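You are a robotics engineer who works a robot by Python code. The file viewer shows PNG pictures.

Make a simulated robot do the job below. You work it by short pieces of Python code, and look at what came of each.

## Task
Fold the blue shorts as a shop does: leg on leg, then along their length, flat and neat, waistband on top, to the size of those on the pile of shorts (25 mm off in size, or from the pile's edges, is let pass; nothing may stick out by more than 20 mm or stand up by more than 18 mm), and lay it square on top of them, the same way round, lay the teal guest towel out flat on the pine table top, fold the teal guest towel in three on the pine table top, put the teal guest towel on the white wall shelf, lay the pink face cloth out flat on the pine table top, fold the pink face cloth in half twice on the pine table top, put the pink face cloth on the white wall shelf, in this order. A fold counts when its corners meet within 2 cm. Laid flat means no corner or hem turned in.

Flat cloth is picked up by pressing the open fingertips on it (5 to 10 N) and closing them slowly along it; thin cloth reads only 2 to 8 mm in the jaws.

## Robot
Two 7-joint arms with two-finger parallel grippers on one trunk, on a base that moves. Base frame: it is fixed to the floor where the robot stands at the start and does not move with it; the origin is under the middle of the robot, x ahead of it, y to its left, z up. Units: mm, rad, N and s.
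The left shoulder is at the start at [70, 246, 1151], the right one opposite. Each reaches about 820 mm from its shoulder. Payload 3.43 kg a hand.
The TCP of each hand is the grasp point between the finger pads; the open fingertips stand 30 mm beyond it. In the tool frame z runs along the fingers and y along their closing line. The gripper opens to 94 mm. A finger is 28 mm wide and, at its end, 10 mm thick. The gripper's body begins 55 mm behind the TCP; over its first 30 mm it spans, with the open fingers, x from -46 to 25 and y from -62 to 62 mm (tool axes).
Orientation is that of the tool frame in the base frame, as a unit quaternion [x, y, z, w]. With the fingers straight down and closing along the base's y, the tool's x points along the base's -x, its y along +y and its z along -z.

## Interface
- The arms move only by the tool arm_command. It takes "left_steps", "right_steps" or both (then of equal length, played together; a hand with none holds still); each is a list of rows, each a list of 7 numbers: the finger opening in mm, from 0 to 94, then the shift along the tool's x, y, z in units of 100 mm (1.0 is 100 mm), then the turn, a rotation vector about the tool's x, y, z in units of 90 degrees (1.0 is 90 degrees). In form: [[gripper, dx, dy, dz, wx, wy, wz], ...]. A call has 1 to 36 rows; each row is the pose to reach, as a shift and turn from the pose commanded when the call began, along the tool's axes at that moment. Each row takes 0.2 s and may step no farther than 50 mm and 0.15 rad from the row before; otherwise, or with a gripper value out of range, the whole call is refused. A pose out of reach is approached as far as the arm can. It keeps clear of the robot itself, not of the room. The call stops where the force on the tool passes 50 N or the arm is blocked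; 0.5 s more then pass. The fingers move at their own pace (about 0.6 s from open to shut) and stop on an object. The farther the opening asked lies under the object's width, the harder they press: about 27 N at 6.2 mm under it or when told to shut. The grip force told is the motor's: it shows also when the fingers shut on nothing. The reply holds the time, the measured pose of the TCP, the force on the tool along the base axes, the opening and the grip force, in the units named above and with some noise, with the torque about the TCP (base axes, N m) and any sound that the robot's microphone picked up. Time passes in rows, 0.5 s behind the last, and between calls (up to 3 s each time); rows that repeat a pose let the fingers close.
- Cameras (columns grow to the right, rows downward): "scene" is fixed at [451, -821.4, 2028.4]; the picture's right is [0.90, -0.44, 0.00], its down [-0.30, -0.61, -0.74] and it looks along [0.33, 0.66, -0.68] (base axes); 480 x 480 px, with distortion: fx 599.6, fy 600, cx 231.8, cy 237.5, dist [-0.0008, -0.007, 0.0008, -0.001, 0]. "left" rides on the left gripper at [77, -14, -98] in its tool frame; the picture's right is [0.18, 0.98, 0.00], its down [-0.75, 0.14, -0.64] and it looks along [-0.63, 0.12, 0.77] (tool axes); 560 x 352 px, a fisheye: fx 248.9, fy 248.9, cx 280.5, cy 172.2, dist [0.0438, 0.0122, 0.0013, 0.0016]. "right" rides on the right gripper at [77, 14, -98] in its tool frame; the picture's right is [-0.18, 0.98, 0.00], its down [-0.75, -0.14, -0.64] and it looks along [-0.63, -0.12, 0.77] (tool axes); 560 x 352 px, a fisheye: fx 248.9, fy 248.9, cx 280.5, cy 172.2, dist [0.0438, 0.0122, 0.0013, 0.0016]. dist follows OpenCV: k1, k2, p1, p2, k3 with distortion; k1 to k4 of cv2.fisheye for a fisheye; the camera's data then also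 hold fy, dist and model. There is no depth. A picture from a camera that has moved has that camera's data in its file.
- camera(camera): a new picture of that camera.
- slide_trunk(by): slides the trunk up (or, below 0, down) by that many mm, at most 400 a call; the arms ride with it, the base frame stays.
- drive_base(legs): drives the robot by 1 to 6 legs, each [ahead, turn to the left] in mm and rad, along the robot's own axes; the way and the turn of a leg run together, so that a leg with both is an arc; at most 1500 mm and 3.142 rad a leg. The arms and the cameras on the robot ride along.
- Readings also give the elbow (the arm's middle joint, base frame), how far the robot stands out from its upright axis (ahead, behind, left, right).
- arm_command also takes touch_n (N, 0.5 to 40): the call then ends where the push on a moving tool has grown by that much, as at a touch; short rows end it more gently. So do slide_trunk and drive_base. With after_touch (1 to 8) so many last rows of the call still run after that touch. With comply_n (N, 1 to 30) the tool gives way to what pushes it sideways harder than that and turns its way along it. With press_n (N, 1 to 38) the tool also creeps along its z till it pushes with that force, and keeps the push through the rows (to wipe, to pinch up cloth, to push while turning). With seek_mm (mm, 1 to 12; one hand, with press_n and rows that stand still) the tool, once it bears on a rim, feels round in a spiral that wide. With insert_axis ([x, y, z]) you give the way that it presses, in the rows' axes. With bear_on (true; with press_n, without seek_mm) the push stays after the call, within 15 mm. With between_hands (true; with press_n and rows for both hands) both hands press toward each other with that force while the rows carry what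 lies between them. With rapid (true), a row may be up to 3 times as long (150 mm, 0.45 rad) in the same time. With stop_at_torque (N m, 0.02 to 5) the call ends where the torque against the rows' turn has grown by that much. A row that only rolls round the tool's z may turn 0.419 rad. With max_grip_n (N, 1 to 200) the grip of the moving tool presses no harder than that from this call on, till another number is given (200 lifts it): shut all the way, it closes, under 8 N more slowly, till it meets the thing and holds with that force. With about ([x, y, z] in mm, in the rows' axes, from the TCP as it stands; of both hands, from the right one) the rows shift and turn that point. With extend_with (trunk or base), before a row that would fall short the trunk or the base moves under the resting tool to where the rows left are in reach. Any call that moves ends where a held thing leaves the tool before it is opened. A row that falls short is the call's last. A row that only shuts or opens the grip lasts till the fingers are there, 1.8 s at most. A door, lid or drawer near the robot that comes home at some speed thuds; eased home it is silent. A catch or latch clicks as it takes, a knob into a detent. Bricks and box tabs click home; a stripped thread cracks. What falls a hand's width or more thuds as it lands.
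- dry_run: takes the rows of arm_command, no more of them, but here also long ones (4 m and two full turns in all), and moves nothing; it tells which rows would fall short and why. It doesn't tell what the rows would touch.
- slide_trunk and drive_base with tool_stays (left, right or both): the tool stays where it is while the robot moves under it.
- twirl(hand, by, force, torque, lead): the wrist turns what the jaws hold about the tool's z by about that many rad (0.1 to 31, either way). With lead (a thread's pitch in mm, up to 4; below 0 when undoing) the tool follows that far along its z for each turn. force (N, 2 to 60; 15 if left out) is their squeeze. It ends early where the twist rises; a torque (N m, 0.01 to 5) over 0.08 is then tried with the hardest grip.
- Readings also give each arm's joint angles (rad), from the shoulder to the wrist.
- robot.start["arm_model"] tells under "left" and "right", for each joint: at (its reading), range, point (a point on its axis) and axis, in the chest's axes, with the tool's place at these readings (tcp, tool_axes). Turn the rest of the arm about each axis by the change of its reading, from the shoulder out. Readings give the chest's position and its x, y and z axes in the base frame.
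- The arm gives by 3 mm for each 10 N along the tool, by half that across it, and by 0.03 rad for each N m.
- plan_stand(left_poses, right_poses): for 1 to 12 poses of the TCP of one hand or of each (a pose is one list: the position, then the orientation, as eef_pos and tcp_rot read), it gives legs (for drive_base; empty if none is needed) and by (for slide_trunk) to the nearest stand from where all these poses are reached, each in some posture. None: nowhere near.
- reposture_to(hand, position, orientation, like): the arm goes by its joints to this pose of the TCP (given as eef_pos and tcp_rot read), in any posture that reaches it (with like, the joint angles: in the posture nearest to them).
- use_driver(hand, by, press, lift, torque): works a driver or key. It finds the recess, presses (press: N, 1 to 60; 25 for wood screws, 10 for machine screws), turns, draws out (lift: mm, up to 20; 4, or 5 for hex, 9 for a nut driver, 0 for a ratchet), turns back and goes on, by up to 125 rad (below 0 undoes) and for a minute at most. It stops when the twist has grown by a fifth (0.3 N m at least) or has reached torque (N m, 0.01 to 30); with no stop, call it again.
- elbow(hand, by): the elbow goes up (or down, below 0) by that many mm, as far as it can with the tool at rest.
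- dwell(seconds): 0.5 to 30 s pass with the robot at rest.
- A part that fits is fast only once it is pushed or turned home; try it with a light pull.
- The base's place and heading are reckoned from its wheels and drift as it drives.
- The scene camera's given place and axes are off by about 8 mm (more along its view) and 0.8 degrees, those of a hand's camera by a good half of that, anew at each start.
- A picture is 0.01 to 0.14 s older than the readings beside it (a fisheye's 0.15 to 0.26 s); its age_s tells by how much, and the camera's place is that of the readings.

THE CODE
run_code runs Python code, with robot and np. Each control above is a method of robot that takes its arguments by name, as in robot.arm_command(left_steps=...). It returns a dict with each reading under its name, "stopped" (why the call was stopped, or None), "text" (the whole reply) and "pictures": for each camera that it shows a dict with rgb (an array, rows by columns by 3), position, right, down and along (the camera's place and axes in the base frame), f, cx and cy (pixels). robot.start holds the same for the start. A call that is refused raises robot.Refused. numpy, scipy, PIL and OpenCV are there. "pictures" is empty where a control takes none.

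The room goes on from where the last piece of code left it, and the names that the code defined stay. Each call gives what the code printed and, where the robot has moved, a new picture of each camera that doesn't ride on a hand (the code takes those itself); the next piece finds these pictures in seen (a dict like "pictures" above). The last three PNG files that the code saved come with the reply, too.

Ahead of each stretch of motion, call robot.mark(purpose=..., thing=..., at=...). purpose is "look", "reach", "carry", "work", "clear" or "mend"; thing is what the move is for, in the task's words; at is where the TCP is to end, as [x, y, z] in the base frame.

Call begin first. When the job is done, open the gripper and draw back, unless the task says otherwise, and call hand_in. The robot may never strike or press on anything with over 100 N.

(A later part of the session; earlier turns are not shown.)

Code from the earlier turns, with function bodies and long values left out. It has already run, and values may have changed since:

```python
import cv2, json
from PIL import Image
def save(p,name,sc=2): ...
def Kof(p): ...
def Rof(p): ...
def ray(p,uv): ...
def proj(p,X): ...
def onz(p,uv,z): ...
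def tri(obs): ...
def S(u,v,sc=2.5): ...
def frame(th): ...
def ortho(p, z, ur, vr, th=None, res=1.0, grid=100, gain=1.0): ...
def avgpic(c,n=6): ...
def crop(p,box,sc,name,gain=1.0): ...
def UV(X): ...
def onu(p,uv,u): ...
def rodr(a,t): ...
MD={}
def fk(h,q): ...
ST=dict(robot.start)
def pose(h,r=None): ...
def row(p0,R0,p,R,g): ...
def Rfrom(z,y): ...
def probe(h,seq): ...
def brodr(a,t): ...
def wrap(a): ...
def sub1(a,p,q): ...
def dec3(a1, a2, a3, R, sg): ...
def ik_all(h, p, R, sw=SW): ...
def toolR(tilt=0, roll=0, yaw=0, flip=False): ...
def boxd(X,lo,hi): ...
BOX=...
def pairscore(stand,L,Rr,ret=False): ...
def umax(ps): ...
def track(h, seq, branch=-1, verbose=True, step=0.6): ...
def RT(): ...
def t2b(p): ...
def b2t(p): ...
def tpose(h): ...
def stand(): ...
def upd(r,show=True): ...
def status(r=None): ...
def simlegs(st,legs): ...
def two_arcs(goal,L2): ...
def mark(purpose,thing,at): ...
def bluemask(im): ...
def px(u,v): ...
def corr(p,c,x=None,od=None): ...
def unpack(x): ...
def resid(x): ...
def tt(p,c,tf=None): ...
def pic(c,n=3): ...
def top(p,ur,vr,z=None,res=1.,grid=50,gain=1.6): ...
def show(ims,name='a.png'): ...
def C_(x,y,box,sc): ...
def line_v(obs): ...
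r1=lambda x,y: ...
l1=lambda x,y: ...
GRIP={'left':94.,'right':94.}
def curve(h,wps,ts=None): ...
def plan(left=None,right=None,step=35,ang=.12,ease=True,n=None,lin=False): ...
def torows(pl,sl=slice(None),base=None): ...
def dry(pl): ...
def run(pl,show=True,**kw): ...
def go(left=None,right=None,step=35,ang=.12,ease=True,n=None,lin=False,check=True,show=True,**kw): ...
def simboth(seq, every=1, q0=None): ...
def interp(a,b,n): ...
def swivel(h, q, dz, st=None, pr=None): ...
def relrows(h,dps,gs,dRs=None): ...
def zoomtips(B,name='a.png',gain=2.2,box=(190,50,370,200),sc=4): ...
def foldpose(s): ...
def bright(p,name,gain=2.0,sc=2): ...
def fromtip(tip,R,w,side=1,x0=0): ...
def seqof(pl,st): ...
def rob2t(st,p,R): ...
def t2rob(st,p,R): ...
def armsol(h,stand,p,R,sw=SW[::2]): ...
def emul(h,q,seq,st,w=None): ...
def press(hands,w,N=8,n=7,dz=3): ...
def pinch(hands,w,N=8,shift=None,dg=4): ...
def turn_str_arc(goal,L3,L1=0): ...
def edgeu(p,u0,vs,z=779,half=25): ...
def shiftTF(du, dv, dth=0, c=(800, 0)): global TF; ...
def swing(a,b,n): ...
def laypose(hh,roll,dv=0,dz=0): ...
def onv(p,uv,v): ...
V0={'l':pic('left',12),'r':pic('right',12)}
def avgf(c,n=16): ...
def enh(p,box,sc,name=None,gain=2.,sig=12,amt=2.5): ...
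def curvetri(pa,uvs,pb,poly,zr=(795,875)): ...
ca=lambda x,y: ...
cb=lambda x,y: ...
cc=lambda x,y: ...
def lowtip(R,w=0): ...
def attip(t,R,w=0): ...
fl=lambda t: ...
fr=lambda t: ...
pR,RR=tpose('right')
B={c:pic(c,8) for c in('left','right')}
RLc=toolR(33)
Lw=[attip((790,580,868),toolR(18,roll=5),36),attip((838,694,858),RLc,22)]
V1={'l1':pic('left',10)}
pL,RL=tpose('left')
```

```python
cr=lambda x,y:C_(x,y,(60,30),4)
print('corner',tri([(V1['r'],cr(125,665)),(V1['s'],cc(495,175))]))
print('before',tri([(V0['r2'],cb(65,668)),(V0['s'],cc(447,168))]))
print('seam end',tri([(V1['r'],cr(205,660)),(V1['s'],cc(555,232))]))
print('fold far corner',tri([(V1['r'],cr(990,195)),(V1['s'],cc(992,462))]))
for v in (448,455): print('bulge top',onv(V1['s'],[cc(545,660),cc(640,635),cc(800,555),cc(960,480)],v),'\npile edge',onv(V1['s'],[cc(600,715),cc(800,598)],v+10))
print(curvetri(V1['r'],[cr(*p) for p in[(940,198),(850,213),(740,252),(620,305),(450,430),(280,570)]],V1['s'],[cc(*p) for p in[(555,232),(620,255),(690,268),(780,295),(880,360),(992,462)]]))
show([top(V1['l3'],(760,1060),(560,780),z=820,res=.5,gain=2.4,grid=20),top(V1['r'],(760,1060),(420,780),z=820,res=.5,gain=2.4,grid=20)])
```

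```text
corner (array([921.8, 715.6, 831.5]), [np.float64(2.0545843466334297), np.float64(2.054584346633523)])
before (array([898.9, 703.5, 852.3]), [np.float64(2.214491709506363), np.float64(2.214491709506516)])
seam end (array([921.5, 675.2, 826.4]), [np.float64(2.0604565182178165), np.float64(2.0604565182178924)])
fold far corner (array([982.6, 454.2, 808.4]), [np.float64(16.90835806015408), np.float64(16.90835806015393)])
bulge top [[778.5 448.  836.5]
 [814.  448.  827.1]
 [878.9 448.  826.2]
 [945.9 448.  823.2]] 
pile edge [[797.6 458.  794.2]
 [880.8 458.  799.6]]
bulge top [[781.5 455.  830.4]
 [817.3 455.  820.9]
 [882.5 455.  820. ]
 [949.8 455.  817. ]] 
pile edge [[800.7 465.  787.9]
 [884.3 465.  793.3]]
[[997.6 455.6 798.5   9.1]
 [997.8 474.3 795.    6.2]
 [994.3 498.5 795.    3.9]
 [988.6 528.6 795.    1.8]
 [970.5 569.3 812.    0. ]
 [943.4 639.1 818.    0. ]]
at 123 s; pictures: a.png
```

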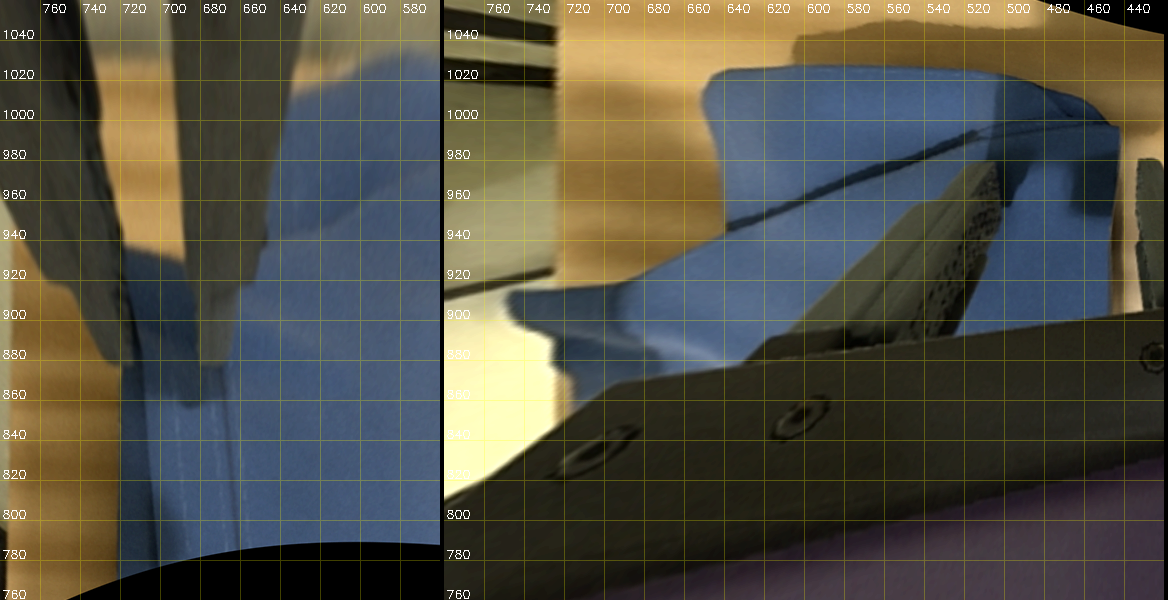

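```python
def pat(h,t,R,w,N=10,zup=850,via=None,n=6):
    wp=(via or [])+[attip((t[0],t[1],zup),R,w),attip((t[0],t[1],t[2]+4),R,w)]
    go(**{h:wp},step=22,show=False,check=False)
    r=robot.arm_command(**{h+'_steps':relrows(h,[(0,0,-3)]*n,[w]*n)},press_n=N);upd(r,False)
    p,Rr=tpose(h);print('pat',p+lowtip(Rr,w),ST[h+'_force'],r['stopped'])
def up(h,dz=24,d=(0,0)):
    p,R=tpose(h);return (p+[d[0],d[1],dz],R,GRIP[h])
mark('mend','blue shorts',(734,688,848))
pat('left',(734,688,818),toolR(0),34,zup=848)
pat('left',(736,590,819),toolR(0),56,zup=845,via=[up('left',25,(0,-10))])
pat('left',(778,464,820),toolR(0),4,zup=846,via=[up('left',25,(4,-12))])
go([up('left',30,(-4,0)),((740,470,960),toolR(0),60)],step=25)
V1['l4']=pic('left',10);V1['s']=pic('scene',6);enh(V1['l4'],(150,0,480,230),3.5,'a.png',amt=.8);enh(V1['s'],(0,140,130,240),9,'c.png',amt=1)
```

```text
pat [733.8 688.3 815.8] [0.9, 1.3, 9.9] None
pat [738.4 569.2 817.5] [0.9, 0.5, 10.1] None
pat [778.  463.6 823.9] [-1.1, 0.7, 9.9] None
dry 6 every row is in reach
extra {"left joints allow a turn about the tool's z of": [4.712, -2.443]}
L [740.6 469.7 955.1] z [-0.0, 0.0, -1.0] y [0.0, 1.0, 0.0] F [ 0.1 -0.1  0. ] w 59.8 g 0.2 elb [ 461.  648. 1091.] q [ 1.6  0.1  1.7  1.4 -0.8 -2.2  1.4]
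R [956.3 453.6 868.7] z [0.34, 0.22, -0.91] y [0.0, -0.97, -0.24] F [ 1.  -0.5  0.2] w 55.0 g 0.0 elb [ 820.   83. 1042.] q [ 1.4  0.8  1.7  1.6 -1.6 -1.6 -1.2]
stand [ 320.6  240.1   38.2 1082.4] t 135.7
at 136 s; pictures: scene, a.png, c.png
```

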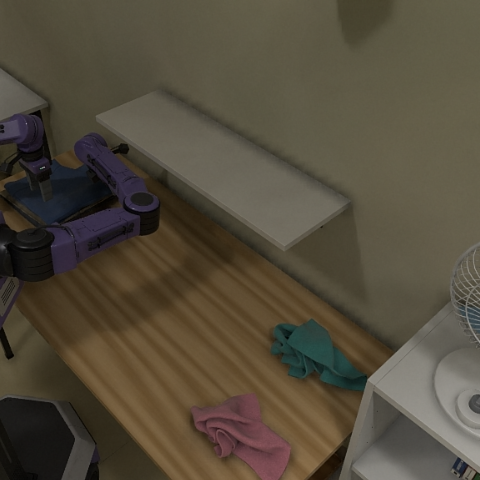

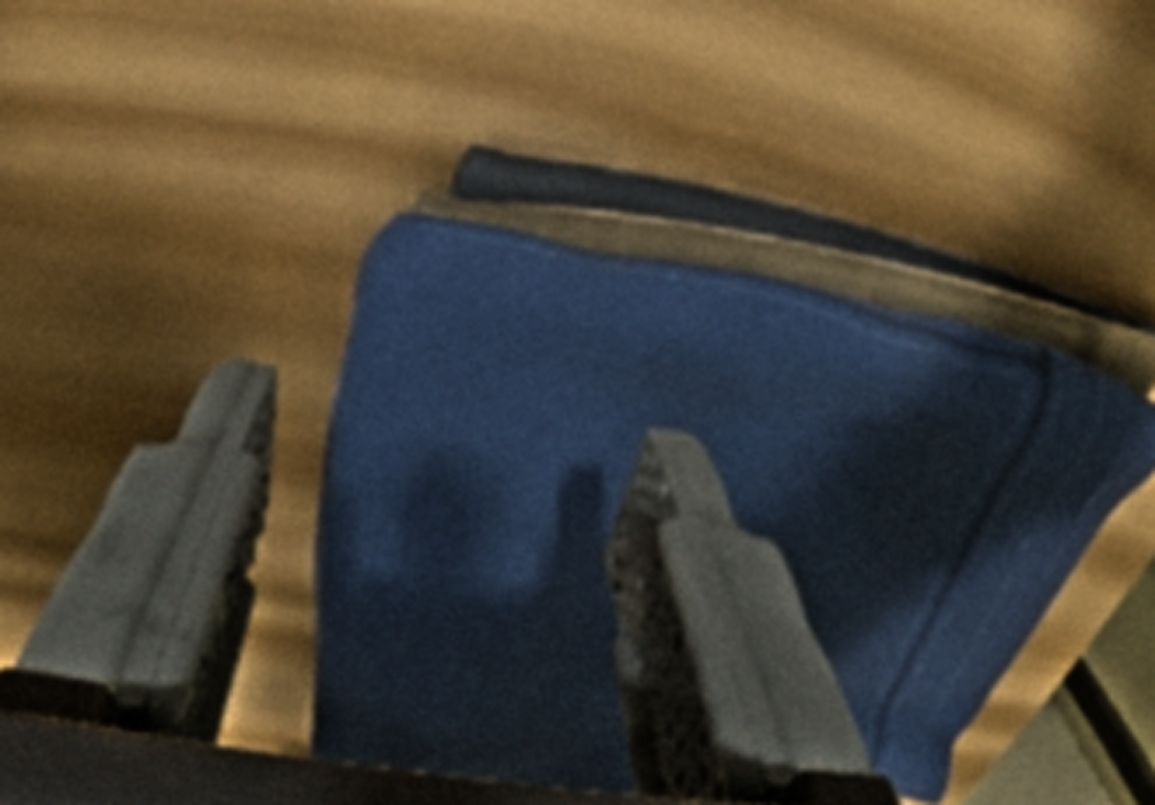

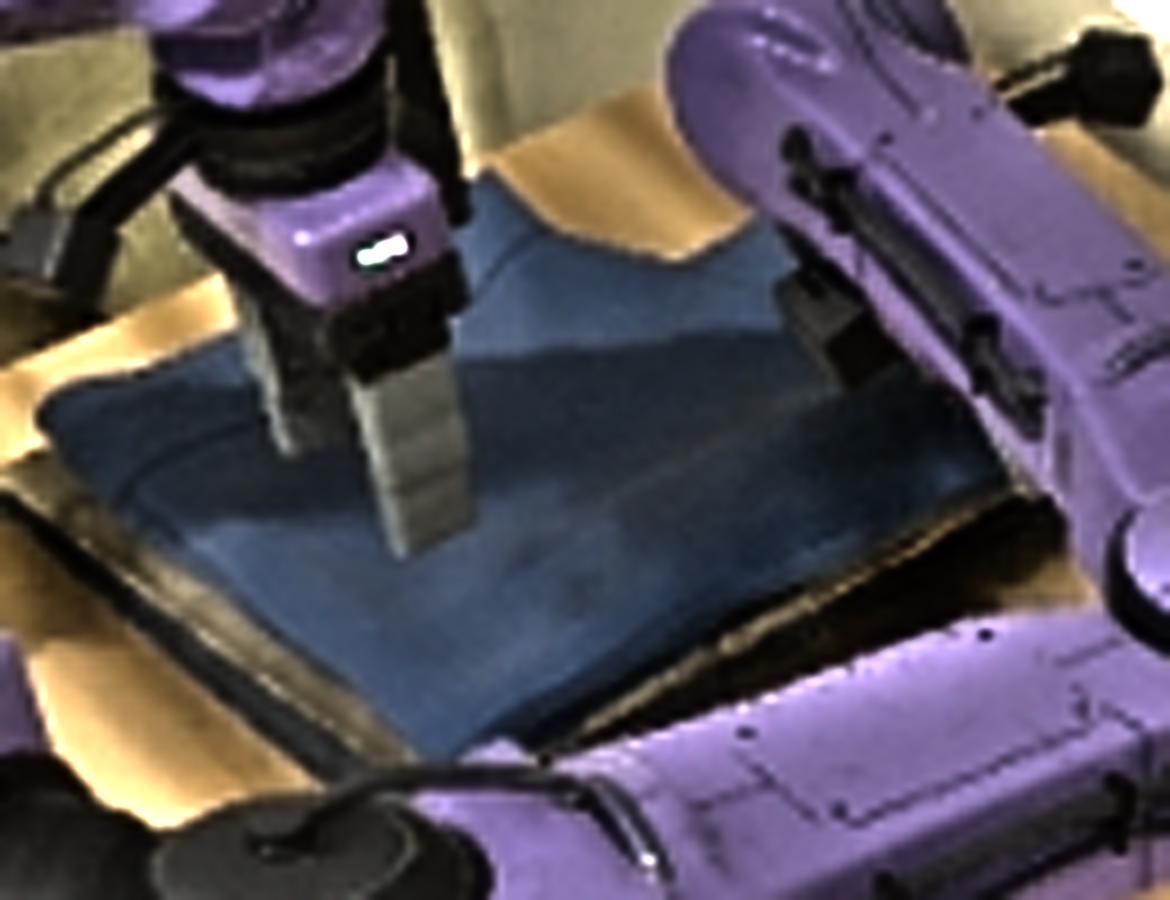

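```python
Rv=toolR(72,yaw=90)
Rw=[((915,385,895),toolR(35,yaw=135),56),((860,325,876),Rv,56)]
Lw=[((720,480,985),toolR(0),60),((700,490,1000),toolR(0),60)]
pl=plan(Lw,Rw,step=30);simboth(seqof(pl,stand()),3)
print(min((p+R.apply([77,14,-98]))[2] for p,R in zip(pl['right'][0],pl['right'][1])))
mark('look','blue shorts',Rw[-1][0])
if dry(pl):
    run(pl)
    pv=pic('right',12);print(pv['position']);bright(pv,'r.png')
    def side(p,v,ur,zr,res=.4,gain=2.2):
        us=np.arange(ur[0],ur[1],res);zs=np.arange(zr[1],zr[0],-res);U,Z=np.meshgrid(us,zs)
        uv=proj(p,np.stack([U,np.full_like(U,v),Z],-1).reshape(-1,3)).reshape(*U.shape,2).astype(np.float32)
        im=np.clip(cv2.remap(p['rgb'],uv[...,0],uv[...,1],cv2.INTER_CUBIC)*gain,0,255).astype(np.uint8);ov=im.copy()
        for z in range(int(np.ceil(zr[0]/10)*10),zr[1],10): y=int((zr[1]-z)/res);cv2.line(ov,(0,y),(im.shape[1],y),(255,255,0),1);cv2.putText(im,str(z),(0,y),0,.4,(255,255,255));cv2.putText(ov,str(z),(0,y),0,.4,(255,255,255))
        for u in range(int(np.ceil(ur[0]/50)*50),ur[1],50): x=int((u-ur[0])/res);cv2.line(ov,(x,0),(x,im.shape[0]),(255,255,0),1);cv2.putText(im,str(u),(x,12),0,.4,(255,255,255));cv2.putText(ov,str(u),(x,12),0,.4,(255,255,255))
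        return cv2.addWeighted(ov,.3,im,.7,0)
    Image.fromarray(np.vstack([side(pv,465,(660,1080),(770,870),.3),side(pv,700,(660,1080),(770,870),.3)])).save('a.png')
```

```text
0 gap 67 | l shelf 148 mg 0.46 err 0 E [ 460.  646. 1091.] | r shelf 31 mg 0.83 err 0 E [ 816.   83. 1043.]
3 gap 104 | l shelf 153 mg 0.47 err 0 E [ 457.  650. 1096.] | r shelf 5 mg 0.80 err 0 E [ 816.   75. 1048.]
6 gap 142 | l shelf 160 mg 0.49 err 0 E [ 453.  655. 1102.] | r shelf -3 mg 0.77 err 0 E [ 815.   61. 1051.]
9 gap 166 | l shelf 167 mg 0.52 err 0 E [ 449.  660. 1107.] | r shelf 4 mg 0.75 err 0 E [ 812.   41. 1048.]
12 gap 185 | l shelf 174 mg 0.54 err 0 E [ 444.  665. 1112.] | r shelf 27 mg 0.70 err 0 E [ 800.   -5. 1041.]
15 gap 203 | l shelf 181 mg 0.57 err 0 E [ 439.  670. 1115.] | r shelf 57 mg 0.65 err 0 E [ 768.  -70. 1045.]
18 gap 223 | l shelf 189 mg 0.59 err 0 E [ 433.  675. 1119.] | r shelf 101 mg 0.52 err 0 E [ 734. -115. 1065.]
21 gap 234 | l shelf 193 mg 0.60 err 0 E [ 431.  678. 1120.] | r shelf 126 mg 0.43 err 1 E [ 722. -127. 1076.]
833.052313694018
dry 22 every row is in reach
extra {"left joints allow a turn about the tool's z of": [4.887, -2.618], "right joints allow a turn about the tool's z of": [5.061, -1.222]}
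L [699.7 489.8 999.8] z [-0.0, 0.0, -1.0] y [-0.0, 1.0, 0.0] F [ 0.6 -0.5  0. ] w 59.8 g 0.1 elb [ 431.  680. 1122.] q [ 1.7  0.2  1.7  1.6 -0.7 -2.2  1.5]
R [859.8 325.3 876.3] z [-0.0, 0.95, -0.31] y [-1.0, -0.0, 0.0] F [ 0.8 -1.4 -0.1] w 55.0 g 0.1 elb [ 723. -127. 1078.] q [ 0.9  1.6  1.8  2.1  0.1 -0.4 -1.8]
stand [ 320.6  240.1   38.2 1081.7] t 140.6
[846.9 207.8 833.6]
at 141 s; pictures: scene, r.png, a.png
```

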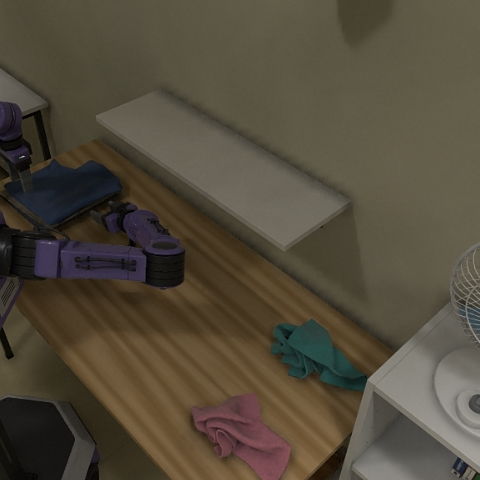

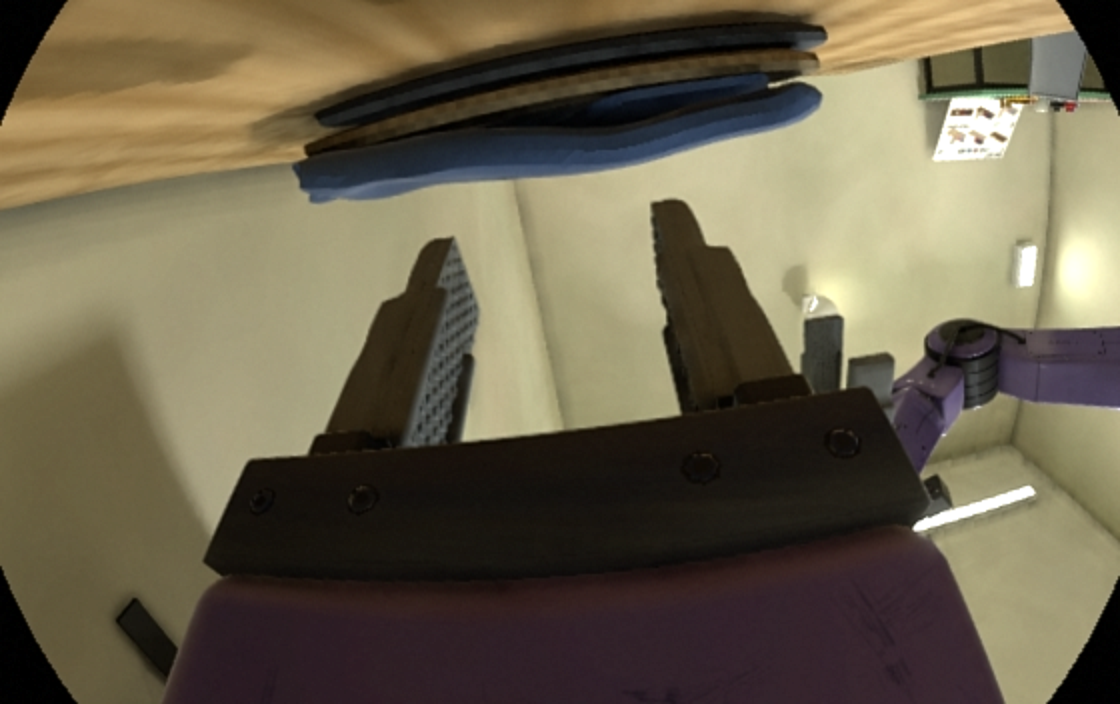

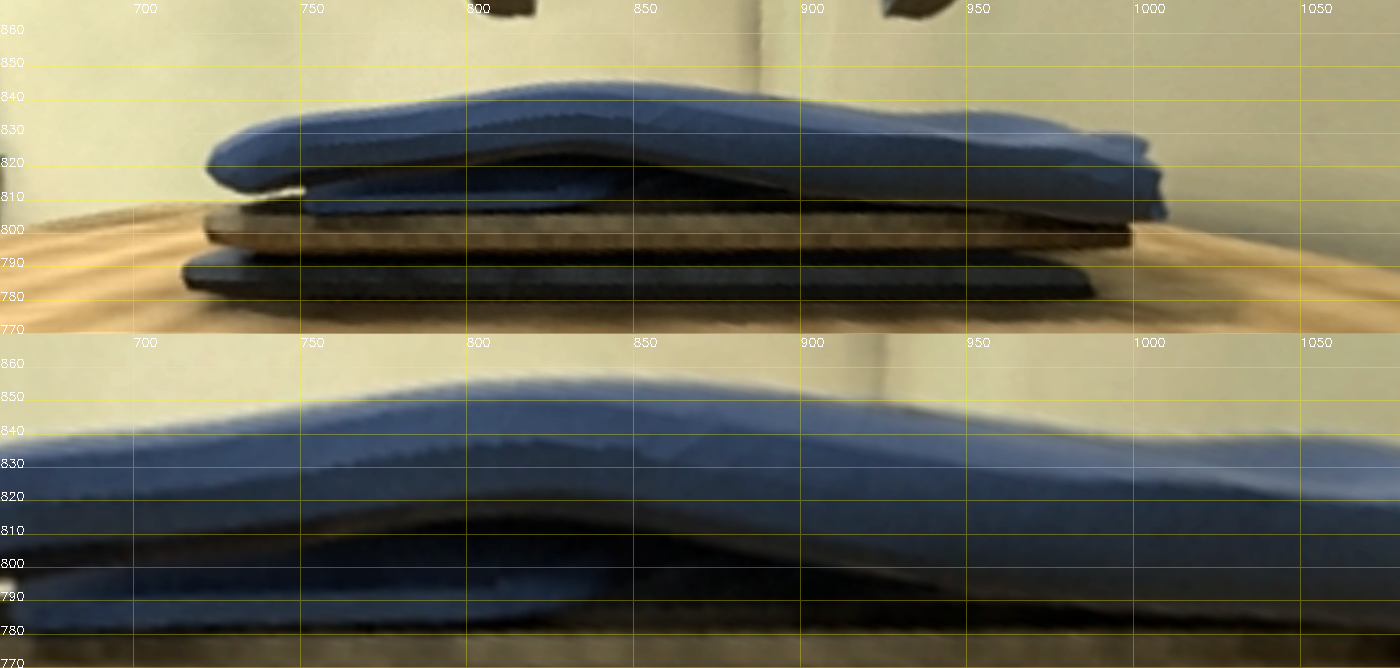

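```python
def safe(pl,mins=12,verbose=False):
    st=stand();N=len(next(iter(pl.values()))[0]);X={};worst={}
    for h in MD:
        if h in pl: o=emul(h,ST[h+'_joint angles'],zip(pl[h][0],pl[h][1]),st)
        else: o=emul(h,ST[h+'_joint angles'],[tpose(h)],st)*N
        X[h]=o
        if h in pl:
            cam=np.array([p+R.apply([77,-14 if h=='left' else 14,-98]) for p,R in zip(pl[h][0],pl[h][1])])
            body=np.array([p+R.apply([[x,y,z] for x in(-46,25) for y in(-62,62) for z in(-55,-85)]) for p,R in zip(pl[h][0],pl[h][1])]).reshape(-1,3)
            tips=np.array([p+R.apply([[x,y,30] for x in(-14,14) for y in(-g/2-10,g/2+10)]) for p,R,g in zip(*pl[h])]).reshape(-1,3)
            allX=np.concatenate([x['X'][:15] for x in o])
            worst[h]=dict(shelf=min(min(x['shelf'] for x in o),boxd(cam,*BOX[0]).min()-22,boxd(body,*BOX[0]).min()),
              case=min(boxd(allX,*BOX[3]).min()-48,boxd(cam,*BOX[3]).min()-22,boxd(body,*BOX[3]).min(),boxd(tips,*BOX[3]).min()),
              table=min(boxd(allX,*BOX[2]).min()-48,boxd(cam,*BOX[2]).min()-22,boxd(body,*BOX[2]).min()),
              wall=min(1148-allX[:,0].max()-48,1148-cam[:,0].max()-22,1148-tips[:,0].max()))
    gap=min(np.linalg.norm(a['X'][:,None]-b['X'][None],axis=-1).min() for a,b in zip(X['left'],X['right']))-96
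    print('safe',{h:{k:int(v) for k,v in w.items() if v<100} for h,w in worst.items()},'gap',int(gap),'Eend',{h:X[h][-1]['E'].round() for h in pl})
    return all(v>=mins for w in worst.values() for v in w.values())
def go(left=None,right=None,step=35,ang=.12,ease=True,n=None,lin=False,check=True,show=True,mins=12,**kw):
    pl=plan(left,right,step,ang,ease,n,lin)
    if check:
        if not safe(pl,mins): raise RuntimeError('too near')
        if not dry(pl): raise RuntimeError('not in reach')
    return run(pl,show,**kw)
enh(pv,(140,10,430,120),5,'b.png',amt=1.2,gain=2.6)
Lw=[((655,560,935),toolR(36),60),((640,590,868),toolR(72),60)]
mark('look','blue shorts',Lw[-1][0])
go(Lw,step=30)
pl_=pic('left',16);print(pl_['position'])
def sideu(p,u,vr,zr,res=.3,gain=2.2):
    vs=np.arange(vr[1],vr[0],-res);zs=np.arange(zr[1],zr[0],-res);V,Z=np.meshgrid(vs,zs)
    uv=proj(p,np.stack([np.full_like(V,u),V,Z],-1).reshape(-1,3)).reshape(*V.shape,2).astype(np.float32)
    im=np.clip(cv2.remap(p['rgb'],uv[...,0],uv[...,1],cv2.INTER_CUBIC)*gain,0,255).astype(np.uint8);ov=im.copy()
    for z in range(int(np.ceil(zr[0]/10)*10),zr[1],10): y=int((zr[1]-z)/res);cv2.line(ov,(0,y),(im.shape[1],y),(255,255,0),1);[cv2.putText(i,str(z),(0,y),0,.4,(255,255,255)) for i in(im,ov)]
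    for v in range(int(np.ceil(vr[0]/50)*50),vr[1],50): x=int((vr[1]-v)/res);cv2.line(ov,(x,0),(x,im.shape[0]),(255,255,0),1);[cv2.putText(i,str(v),(x,12),0,.4,(255,255,255)) for i in(im,ov)]
    return cv2.addWeighted(ov,.2,im,.8,0)
Image.fromarray(np.vstack([sideu(pl_,740,(400,780),(770,870),.27,3),sideu(pl_,900,(400,780),(770,870),.27,3)])).save('a.png')
```

```text
safe {'left': {'table': 28}} gap 236 Eend {'left': array([141., 695., 908.])}
dry 13 every row is in reach
extra {"left joints allow a turn about the tool's z of": [3.84, -2.269]}
L [640.7 590.1 867.4] z [0.95, -0.0, -0.31] y [0.0, 1.0, -0.01] F [-1.5 -1.3  0. ] w 59.8 g 0.1 elb [141. 696. 908.] q [ 0.3  0.9  2.3  2.3 -2.9 -0.7  0.9]
R [860.1 325.  876. ] z [-0.0, 0.95, -0.31] y [-1.0, -0.0, 0.0] F [ 1.  -1.6 -0.5] w 55.0 g 0.1 elb [ 723. -127. 1078.] q [ 0.9  1.6  1.8  2.1  0.1 -0.4 -1.8]
stand [ 320.6  240.1   38.2 1081.5] t 143.7
[522.2 574.8 823.9]
at 144 s; pictures: scene, b.png, a.png
```

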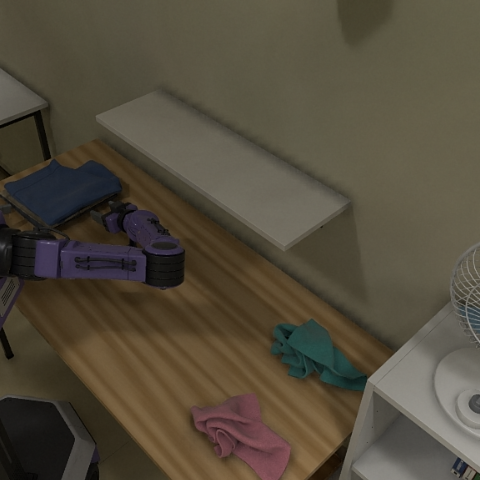

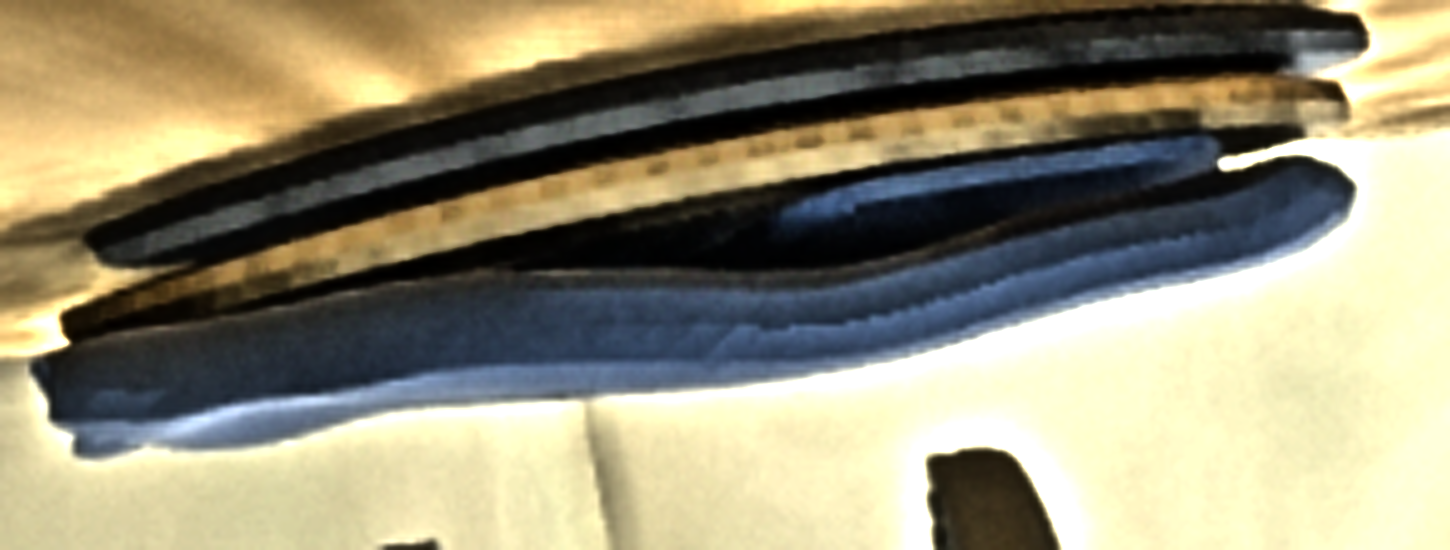

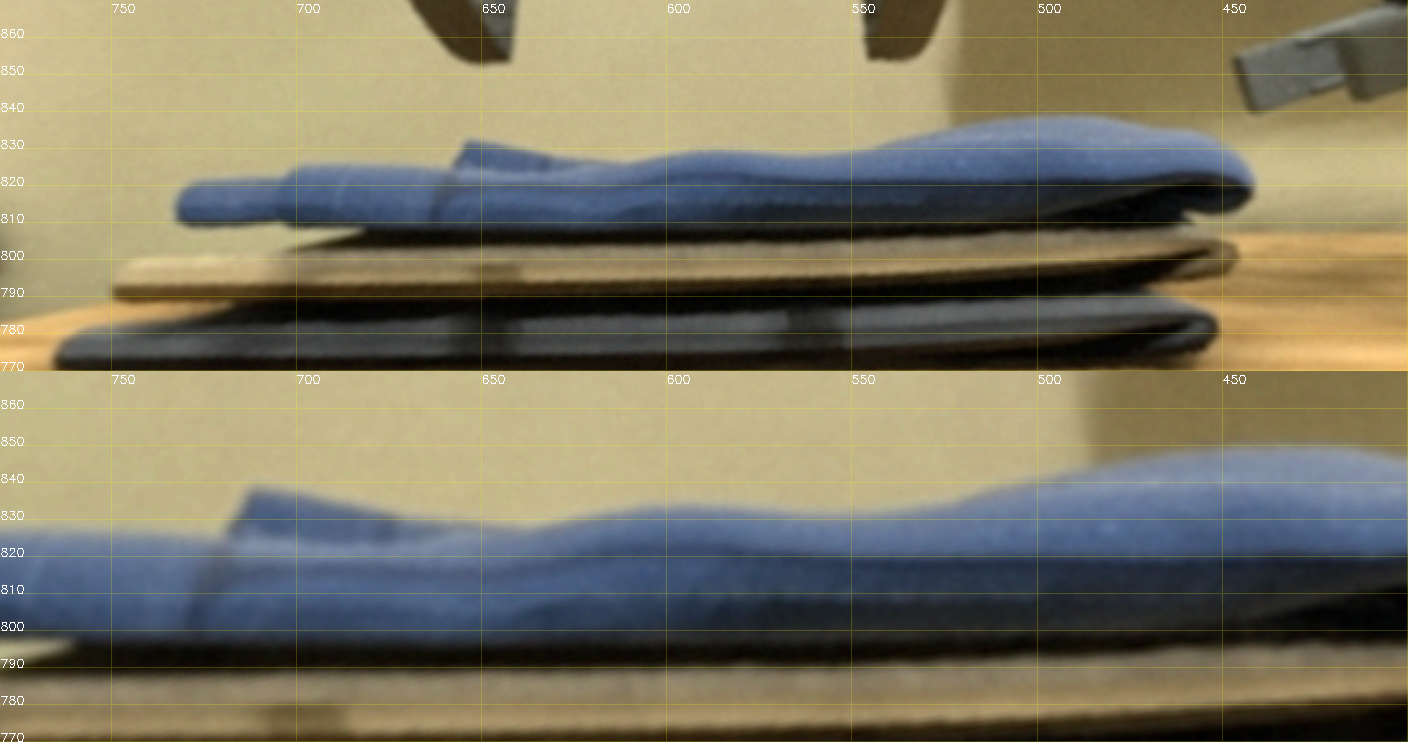

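```python
pf=avgf('left',40);pg=avgf('right',30)
def gam(im): return (255*(np.clip(im,0,255)/255.)**.55).astype(np.uint8)
q=dict(pf);q['rgb']=(255*(pf['rgb']/255.)**.6).astype(np.float32);q2=dict(pg);q2['rgb']=(255*(pg['rgb']/255.)**.6).astype(np.float32)
Image.fromarray(np.vstack([sideu(q,750,(420,700),(785,850),.2,2.2),side(q2,465,(700,980),(785,850),.2,2.2)])).save('a.png')
```

```text
at 144 s; pictures: a.png
```

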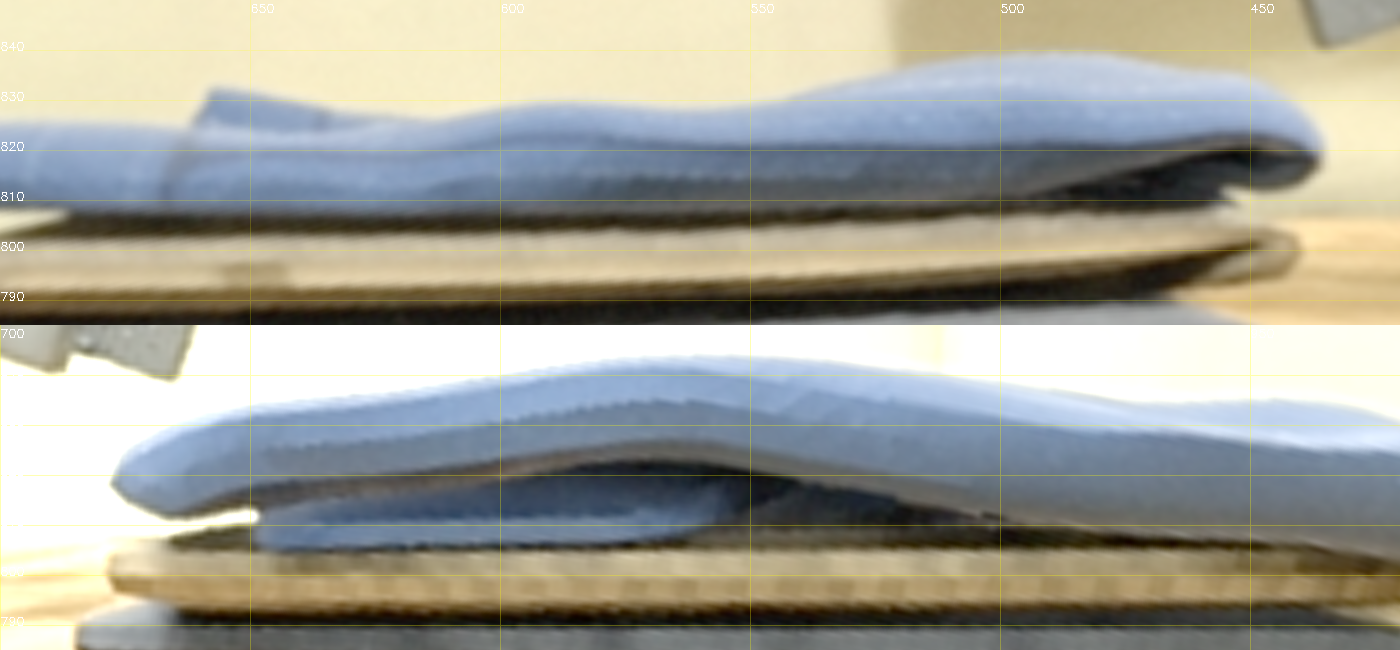

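```python
Rc=toolR(42)
mark('mend','blue shorts',attip((914,700,802),Rc,12)[0])
go([((740,660,905),toolR(52),30),attip((885,700,858),Rc,12),attip((908,700,830),Rc,12),attip((915,700,803),Rc,12)],step=22,mins=5)
Rd=toolR(14)
go([attip((912,698,845),Rc,12),attip((870,600,866),toolR(28),18),attip((828,476,858),Rd,22),attip((828,476,828),Rd,22)],step=24,mins=5,show=False)
upd(robot.arm_command(left_steps=relrows('left',[(0,0,-3)]*7,[22]*7),press_n=15));print(tpose('left')[0]+lowtip(Rd,22))
go([up('left',42)],step=14,check=False,show=False)
pg=avgf('right',16);Image.fromarray(side(pg,470,(660,1080),(780,870),.3,2.4)).save('a.png')
V1['s']=pic('scene',6);enh(V1['s'],(0,140,130,240),9,'c.png',amt=1)
```

```text
safe {'left': {'table': 30}} gap 342 Eend {'left': array([449., 636., 990.])}
dry 19 every row is in reach
extra {"left joints allow a turn about the tool's z of": [3.142, -2.967]}
L [903.8 699.7 844.4] z [0.68, -0.0, -0.74] y [0.0, 1.0, 0.0] F [-3.8 -1.  13. ] w 11.6 g 0.0 elb [446. 644. 991.] q [ 1.2  0.1  2.1  0.7 -1.8 -1.   0.1]
R [858.4 324.2 877. ] z [-0.0, 0.95, -0.31] y [-1.0, -0.0, 0.0] F [ 0.8 -1.9 -0.9] w 55.0 g 0.0 elb [ 723. -127. 1078.] q [ 0.9  1.6  1.8  2.1  0.1 -0.4 -1.8]
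stand [ 320.5  240.2   38.2 1082.3] t 148.1
safe {'left': {'table': 72}} gap 128 Eend {'left': array([ 477.,  597., 1007.])}
dry 15 every row is in reach
extra {'left_mean force': [-1.55, 0.18, 13.14], 'right_mean force': [1.68, -2.0, -0.71], "left joints allow a turn about the tool's z of": [3.84, -1.92]}
L [836.2 475.6 852.9] z [0.23, 0.0, -0.97] y [-0.0, 1.0, 0.0] F [-2.   0.7 14.4] w 20.4 g 0.0 elb [ 481.  594. 1005.] q [ 1.3 -0.1  1.9  1.1 -1.5 -1.8  1. ]
R [858.7 324.6 877. ] z [-0.0, 0.95, -0.31] y [-1.0, -0.0, 0.0] F [ 1.  -2.6 -0.7] w 55.0 g 0.0 elb [ 723. -127. 1078.] q [ 0.9  1.6  1.8  2.1  0.1 -0.4 -1.8]
stand [ 320.6  240.1   38.2 1081.8] t 153.3
[829.9 475.6 820.4]
at 155 s; pictures: scene, a.png, c.png
```

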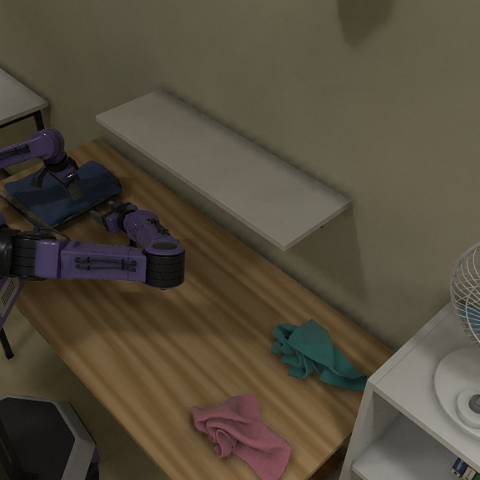

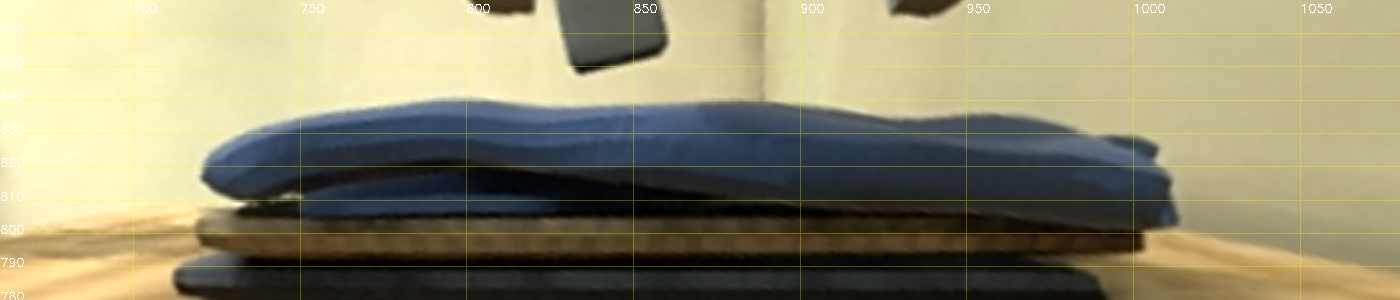

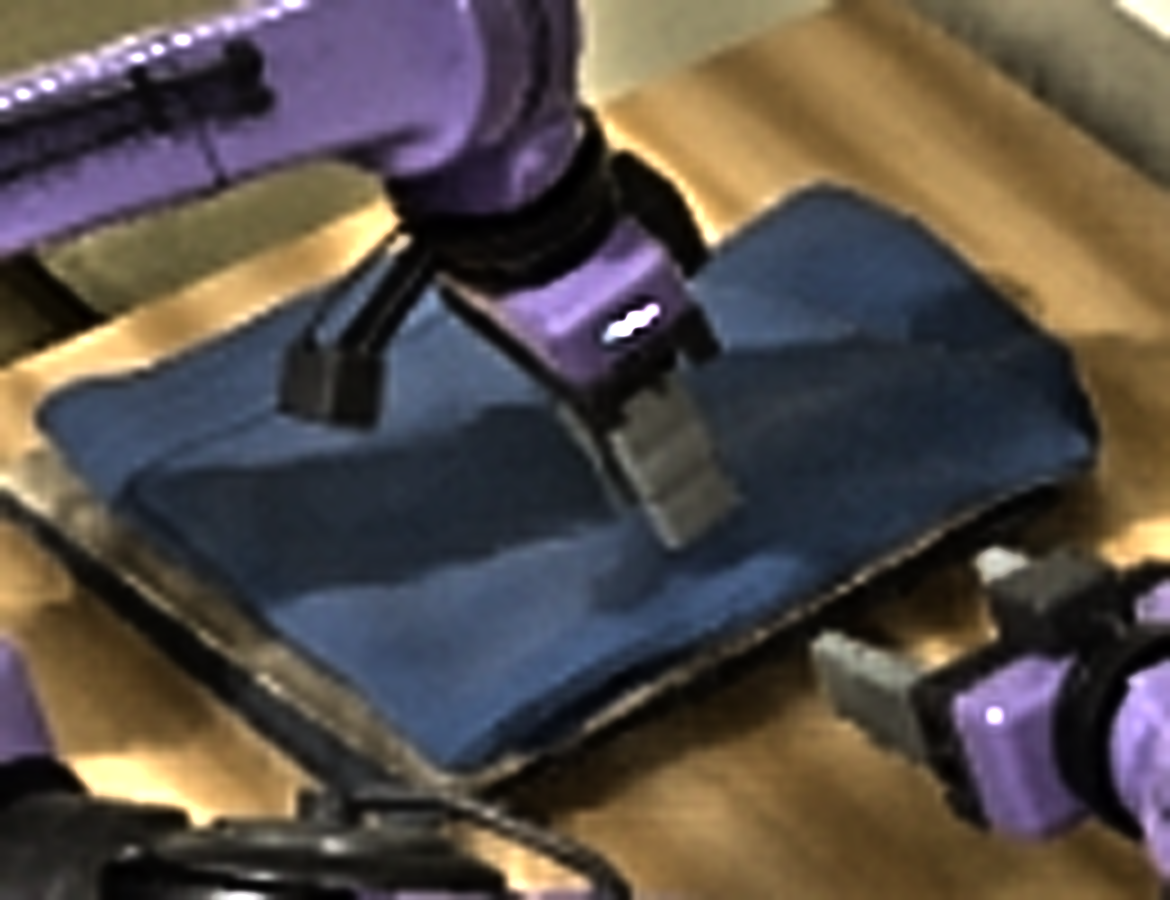

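```python
Re=toolR(0,yaw=-90)
mark('work','blue shorts',(835,470,851))
go([((836,474,885),toolR(6,yaw=-55),14),((835,470,858),Re,12)],step=22,ang=.13,mins=5,show=False)
gs=[12]*5+list(range(18,95,6))+[94]*3
upd(robot.arm_command(left_steps=relrows('left',[(0,0,-3)]*len(gs),gs),press_n=14));GRIP['left']=94
go([up('left',36)],step=14,check=False,show=False)
pg=avgf('right',16);Image.fromarray(side(pg,470,(660,1080),(780,870),.3,2.4)).save('a.png')
V1['l5']=pic('left',8);bright(V1['l5'],'l.png')
```

```text
safe {'left': {'shelf': 82}} gap 119 Eend {'left': array([ 505.,  531., 1033.])}
dry 15 every row is in reach
extra {'left_mean force': [5.45, 1.35, 12.76], 'right_mean force': [0.93, -1.66, -0.45], "left joints allow a turn about the tool's z of": [2.269, -3.665]}
L [835.8 469.3 851.3] z [-0.0, -0.0, -1.0] y [1.0, -0.01, -0.0] F [ 7.8  0.2 14.9] w 91.7 g 0.1 elb [ 506.  534. 1030.] q [ 1.3 -0.4  1.9  0.6 -1.4 -2.  -0.6]
R [859.8 324.4 876.4] z [-0.0, 0.95, -0.31] y [-1.0, -0.0, 0.0] F [ 0.3 -1.9 -0.2] w 55.0 g 0.0 elb [ 723. -127. 1078.] q [ 0.9  1.6  1.8  2.1  0.1 -0.4 -1.8]
stand [ 320.6  240.1   38.2 1081.7] t 165.3
at 167 s; pictures: scene, a.png, l.png
```

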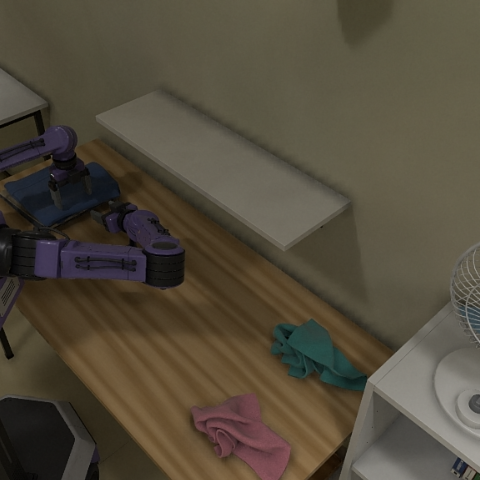

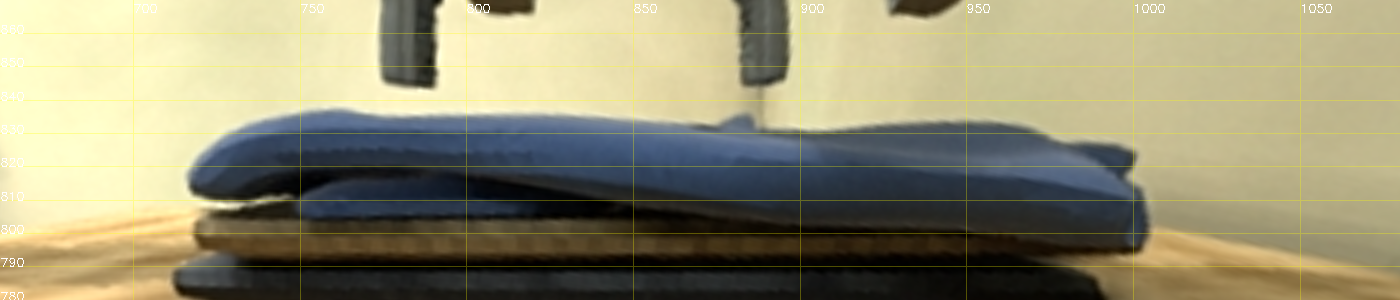

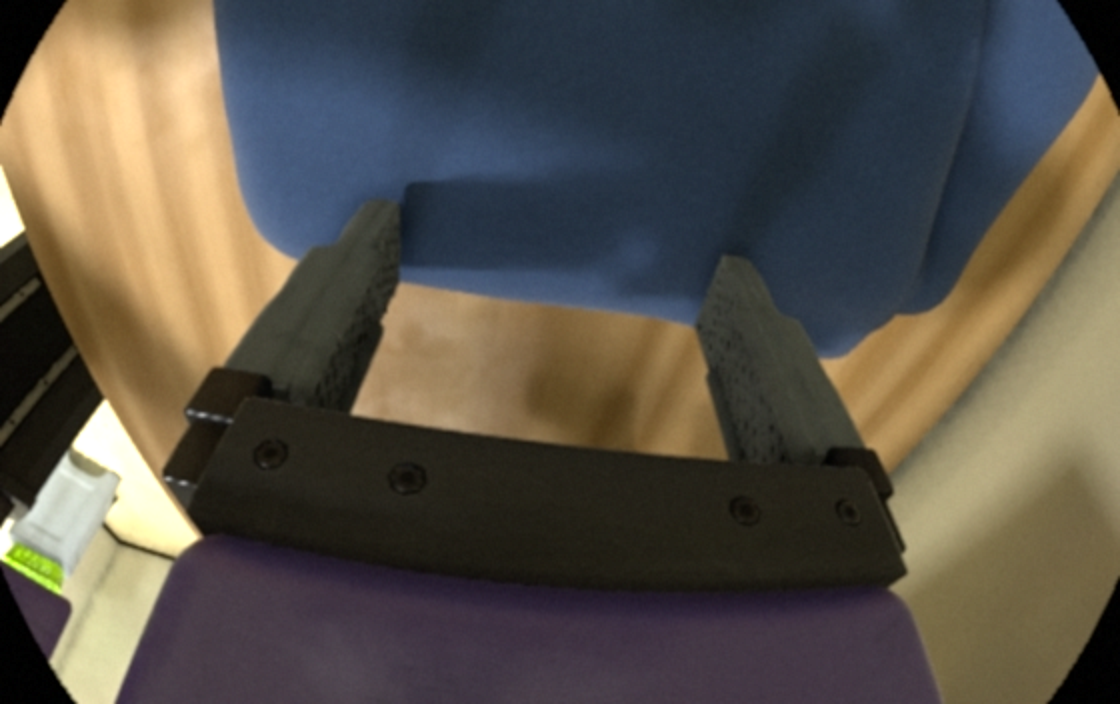

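```python
Rf=toolR(42,yaw=90)
def mid(t,R,w):
    c=R.apply([[14,0,30],[-14,0,30]]);return (np.array(t,float)-c[c[:,2].argmin()],R,w)
Lw=[((760,490,930),toolR(0,yaw=-60),80),((640,560,1000),toolR(0,yaw=-20),70),((580,600,1020),toolR(0,yaw=0),70)]
Rw=[((865,345,900),toolR(64,yaw=90),56),mid((878,560,885),toolR(48,yaw=90),54),mid((882,700,852),Rf,54)]
mark('mend','blue shorts',mid((882,700,815),Rf,54)[0])
go(Lw,Rw,step=32,mins=8)
pa=avgf('right',10)
go(right=[mid((882,700,821),Rf,54)],step=12,check=False,show=False)
upd(robot.arm_command(right_steps=relrows('right',[(0,-2,-4)]*6,[54]*6),press_n=9))
pb=avgf('right',10)
Image.fromarray(np.vstack([side(p,715,(780,980),(785,865),.25,2.6) for p in(pa,pb)])).save('a.png');enh(pa,(160,20,400,220),4,'b.png',amt=.8)
```

```text
safe {'left': {'shelf': 75}, 'right': {'shelf': 39, 'table': 37}} gap 124 Eend {'left': array([ 290.,  754., 1141.]), 'right': array([ 765.,  248., 1027.])}
dry 19 every row is in reach
extra {"left joints allow a turn about the tool's z of": [4.887, -2.793], "right joints allow a turn about the tool's z of": [3.142, -2.967]}
L [ 580.   599.2 1020.7] z [0.0, 0.01, -1.0] y [-0.0, 1.0, 0.01] F [ 0.4 -0.2 -0.9] w 70.7 g 0.0 elb [ 291.  755. 1140.] q [ 1.8  0.8  1.7  2.  -0.5 -2.2  1.4]
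R [882.3 690.3 882.8] z [0.0, 0.67, -0.74] y [-1.0, 0.0, -0.0] F [-0.  -1.  -0.4] w 55.0 g 0.0 elb [ 771.  245. 1020.] q [ 1.3  0.2  1.9  0.9 -1.4 -1.1 -0. ]
stand [ 320.6  240.1   38.2 1080.9] t 170.8
extra {'left_mean force': [0.74, -0.17, -0.57], 'right_mean force': [1.77, -2.5, 6.68], "right joints allow a turn about the tool's z of": [3.142, -2.793]}
L [ 579.1  598.2 1021.4] z [0.0, 0.01, -1.0] y [-0.0, 1.0, 0.01] F [ 0.4 -0.1 -0.2] w 70.7 g 0.1 elb [ 291.  755. 1141.] q [ 1.8  0.8  1.7  2.  -0.5 -2.2  1.4]
R [882.4 691.  848.7] z [-0.0, 0.67, -0.74] y [-1.0, -0.0, 0.0] F [ 0.9 -3.6  8. ] w 54.0 g 0.0 elb [ 763.  251. 1005.] q [ 1.3  0.2  1.9  0.8 -1.4 -1.  -0.1]
stand [ 320.6  240.1   38.2 1082. ] t 173.7
at 174 s; pictures: scene, a.png, b.png
```

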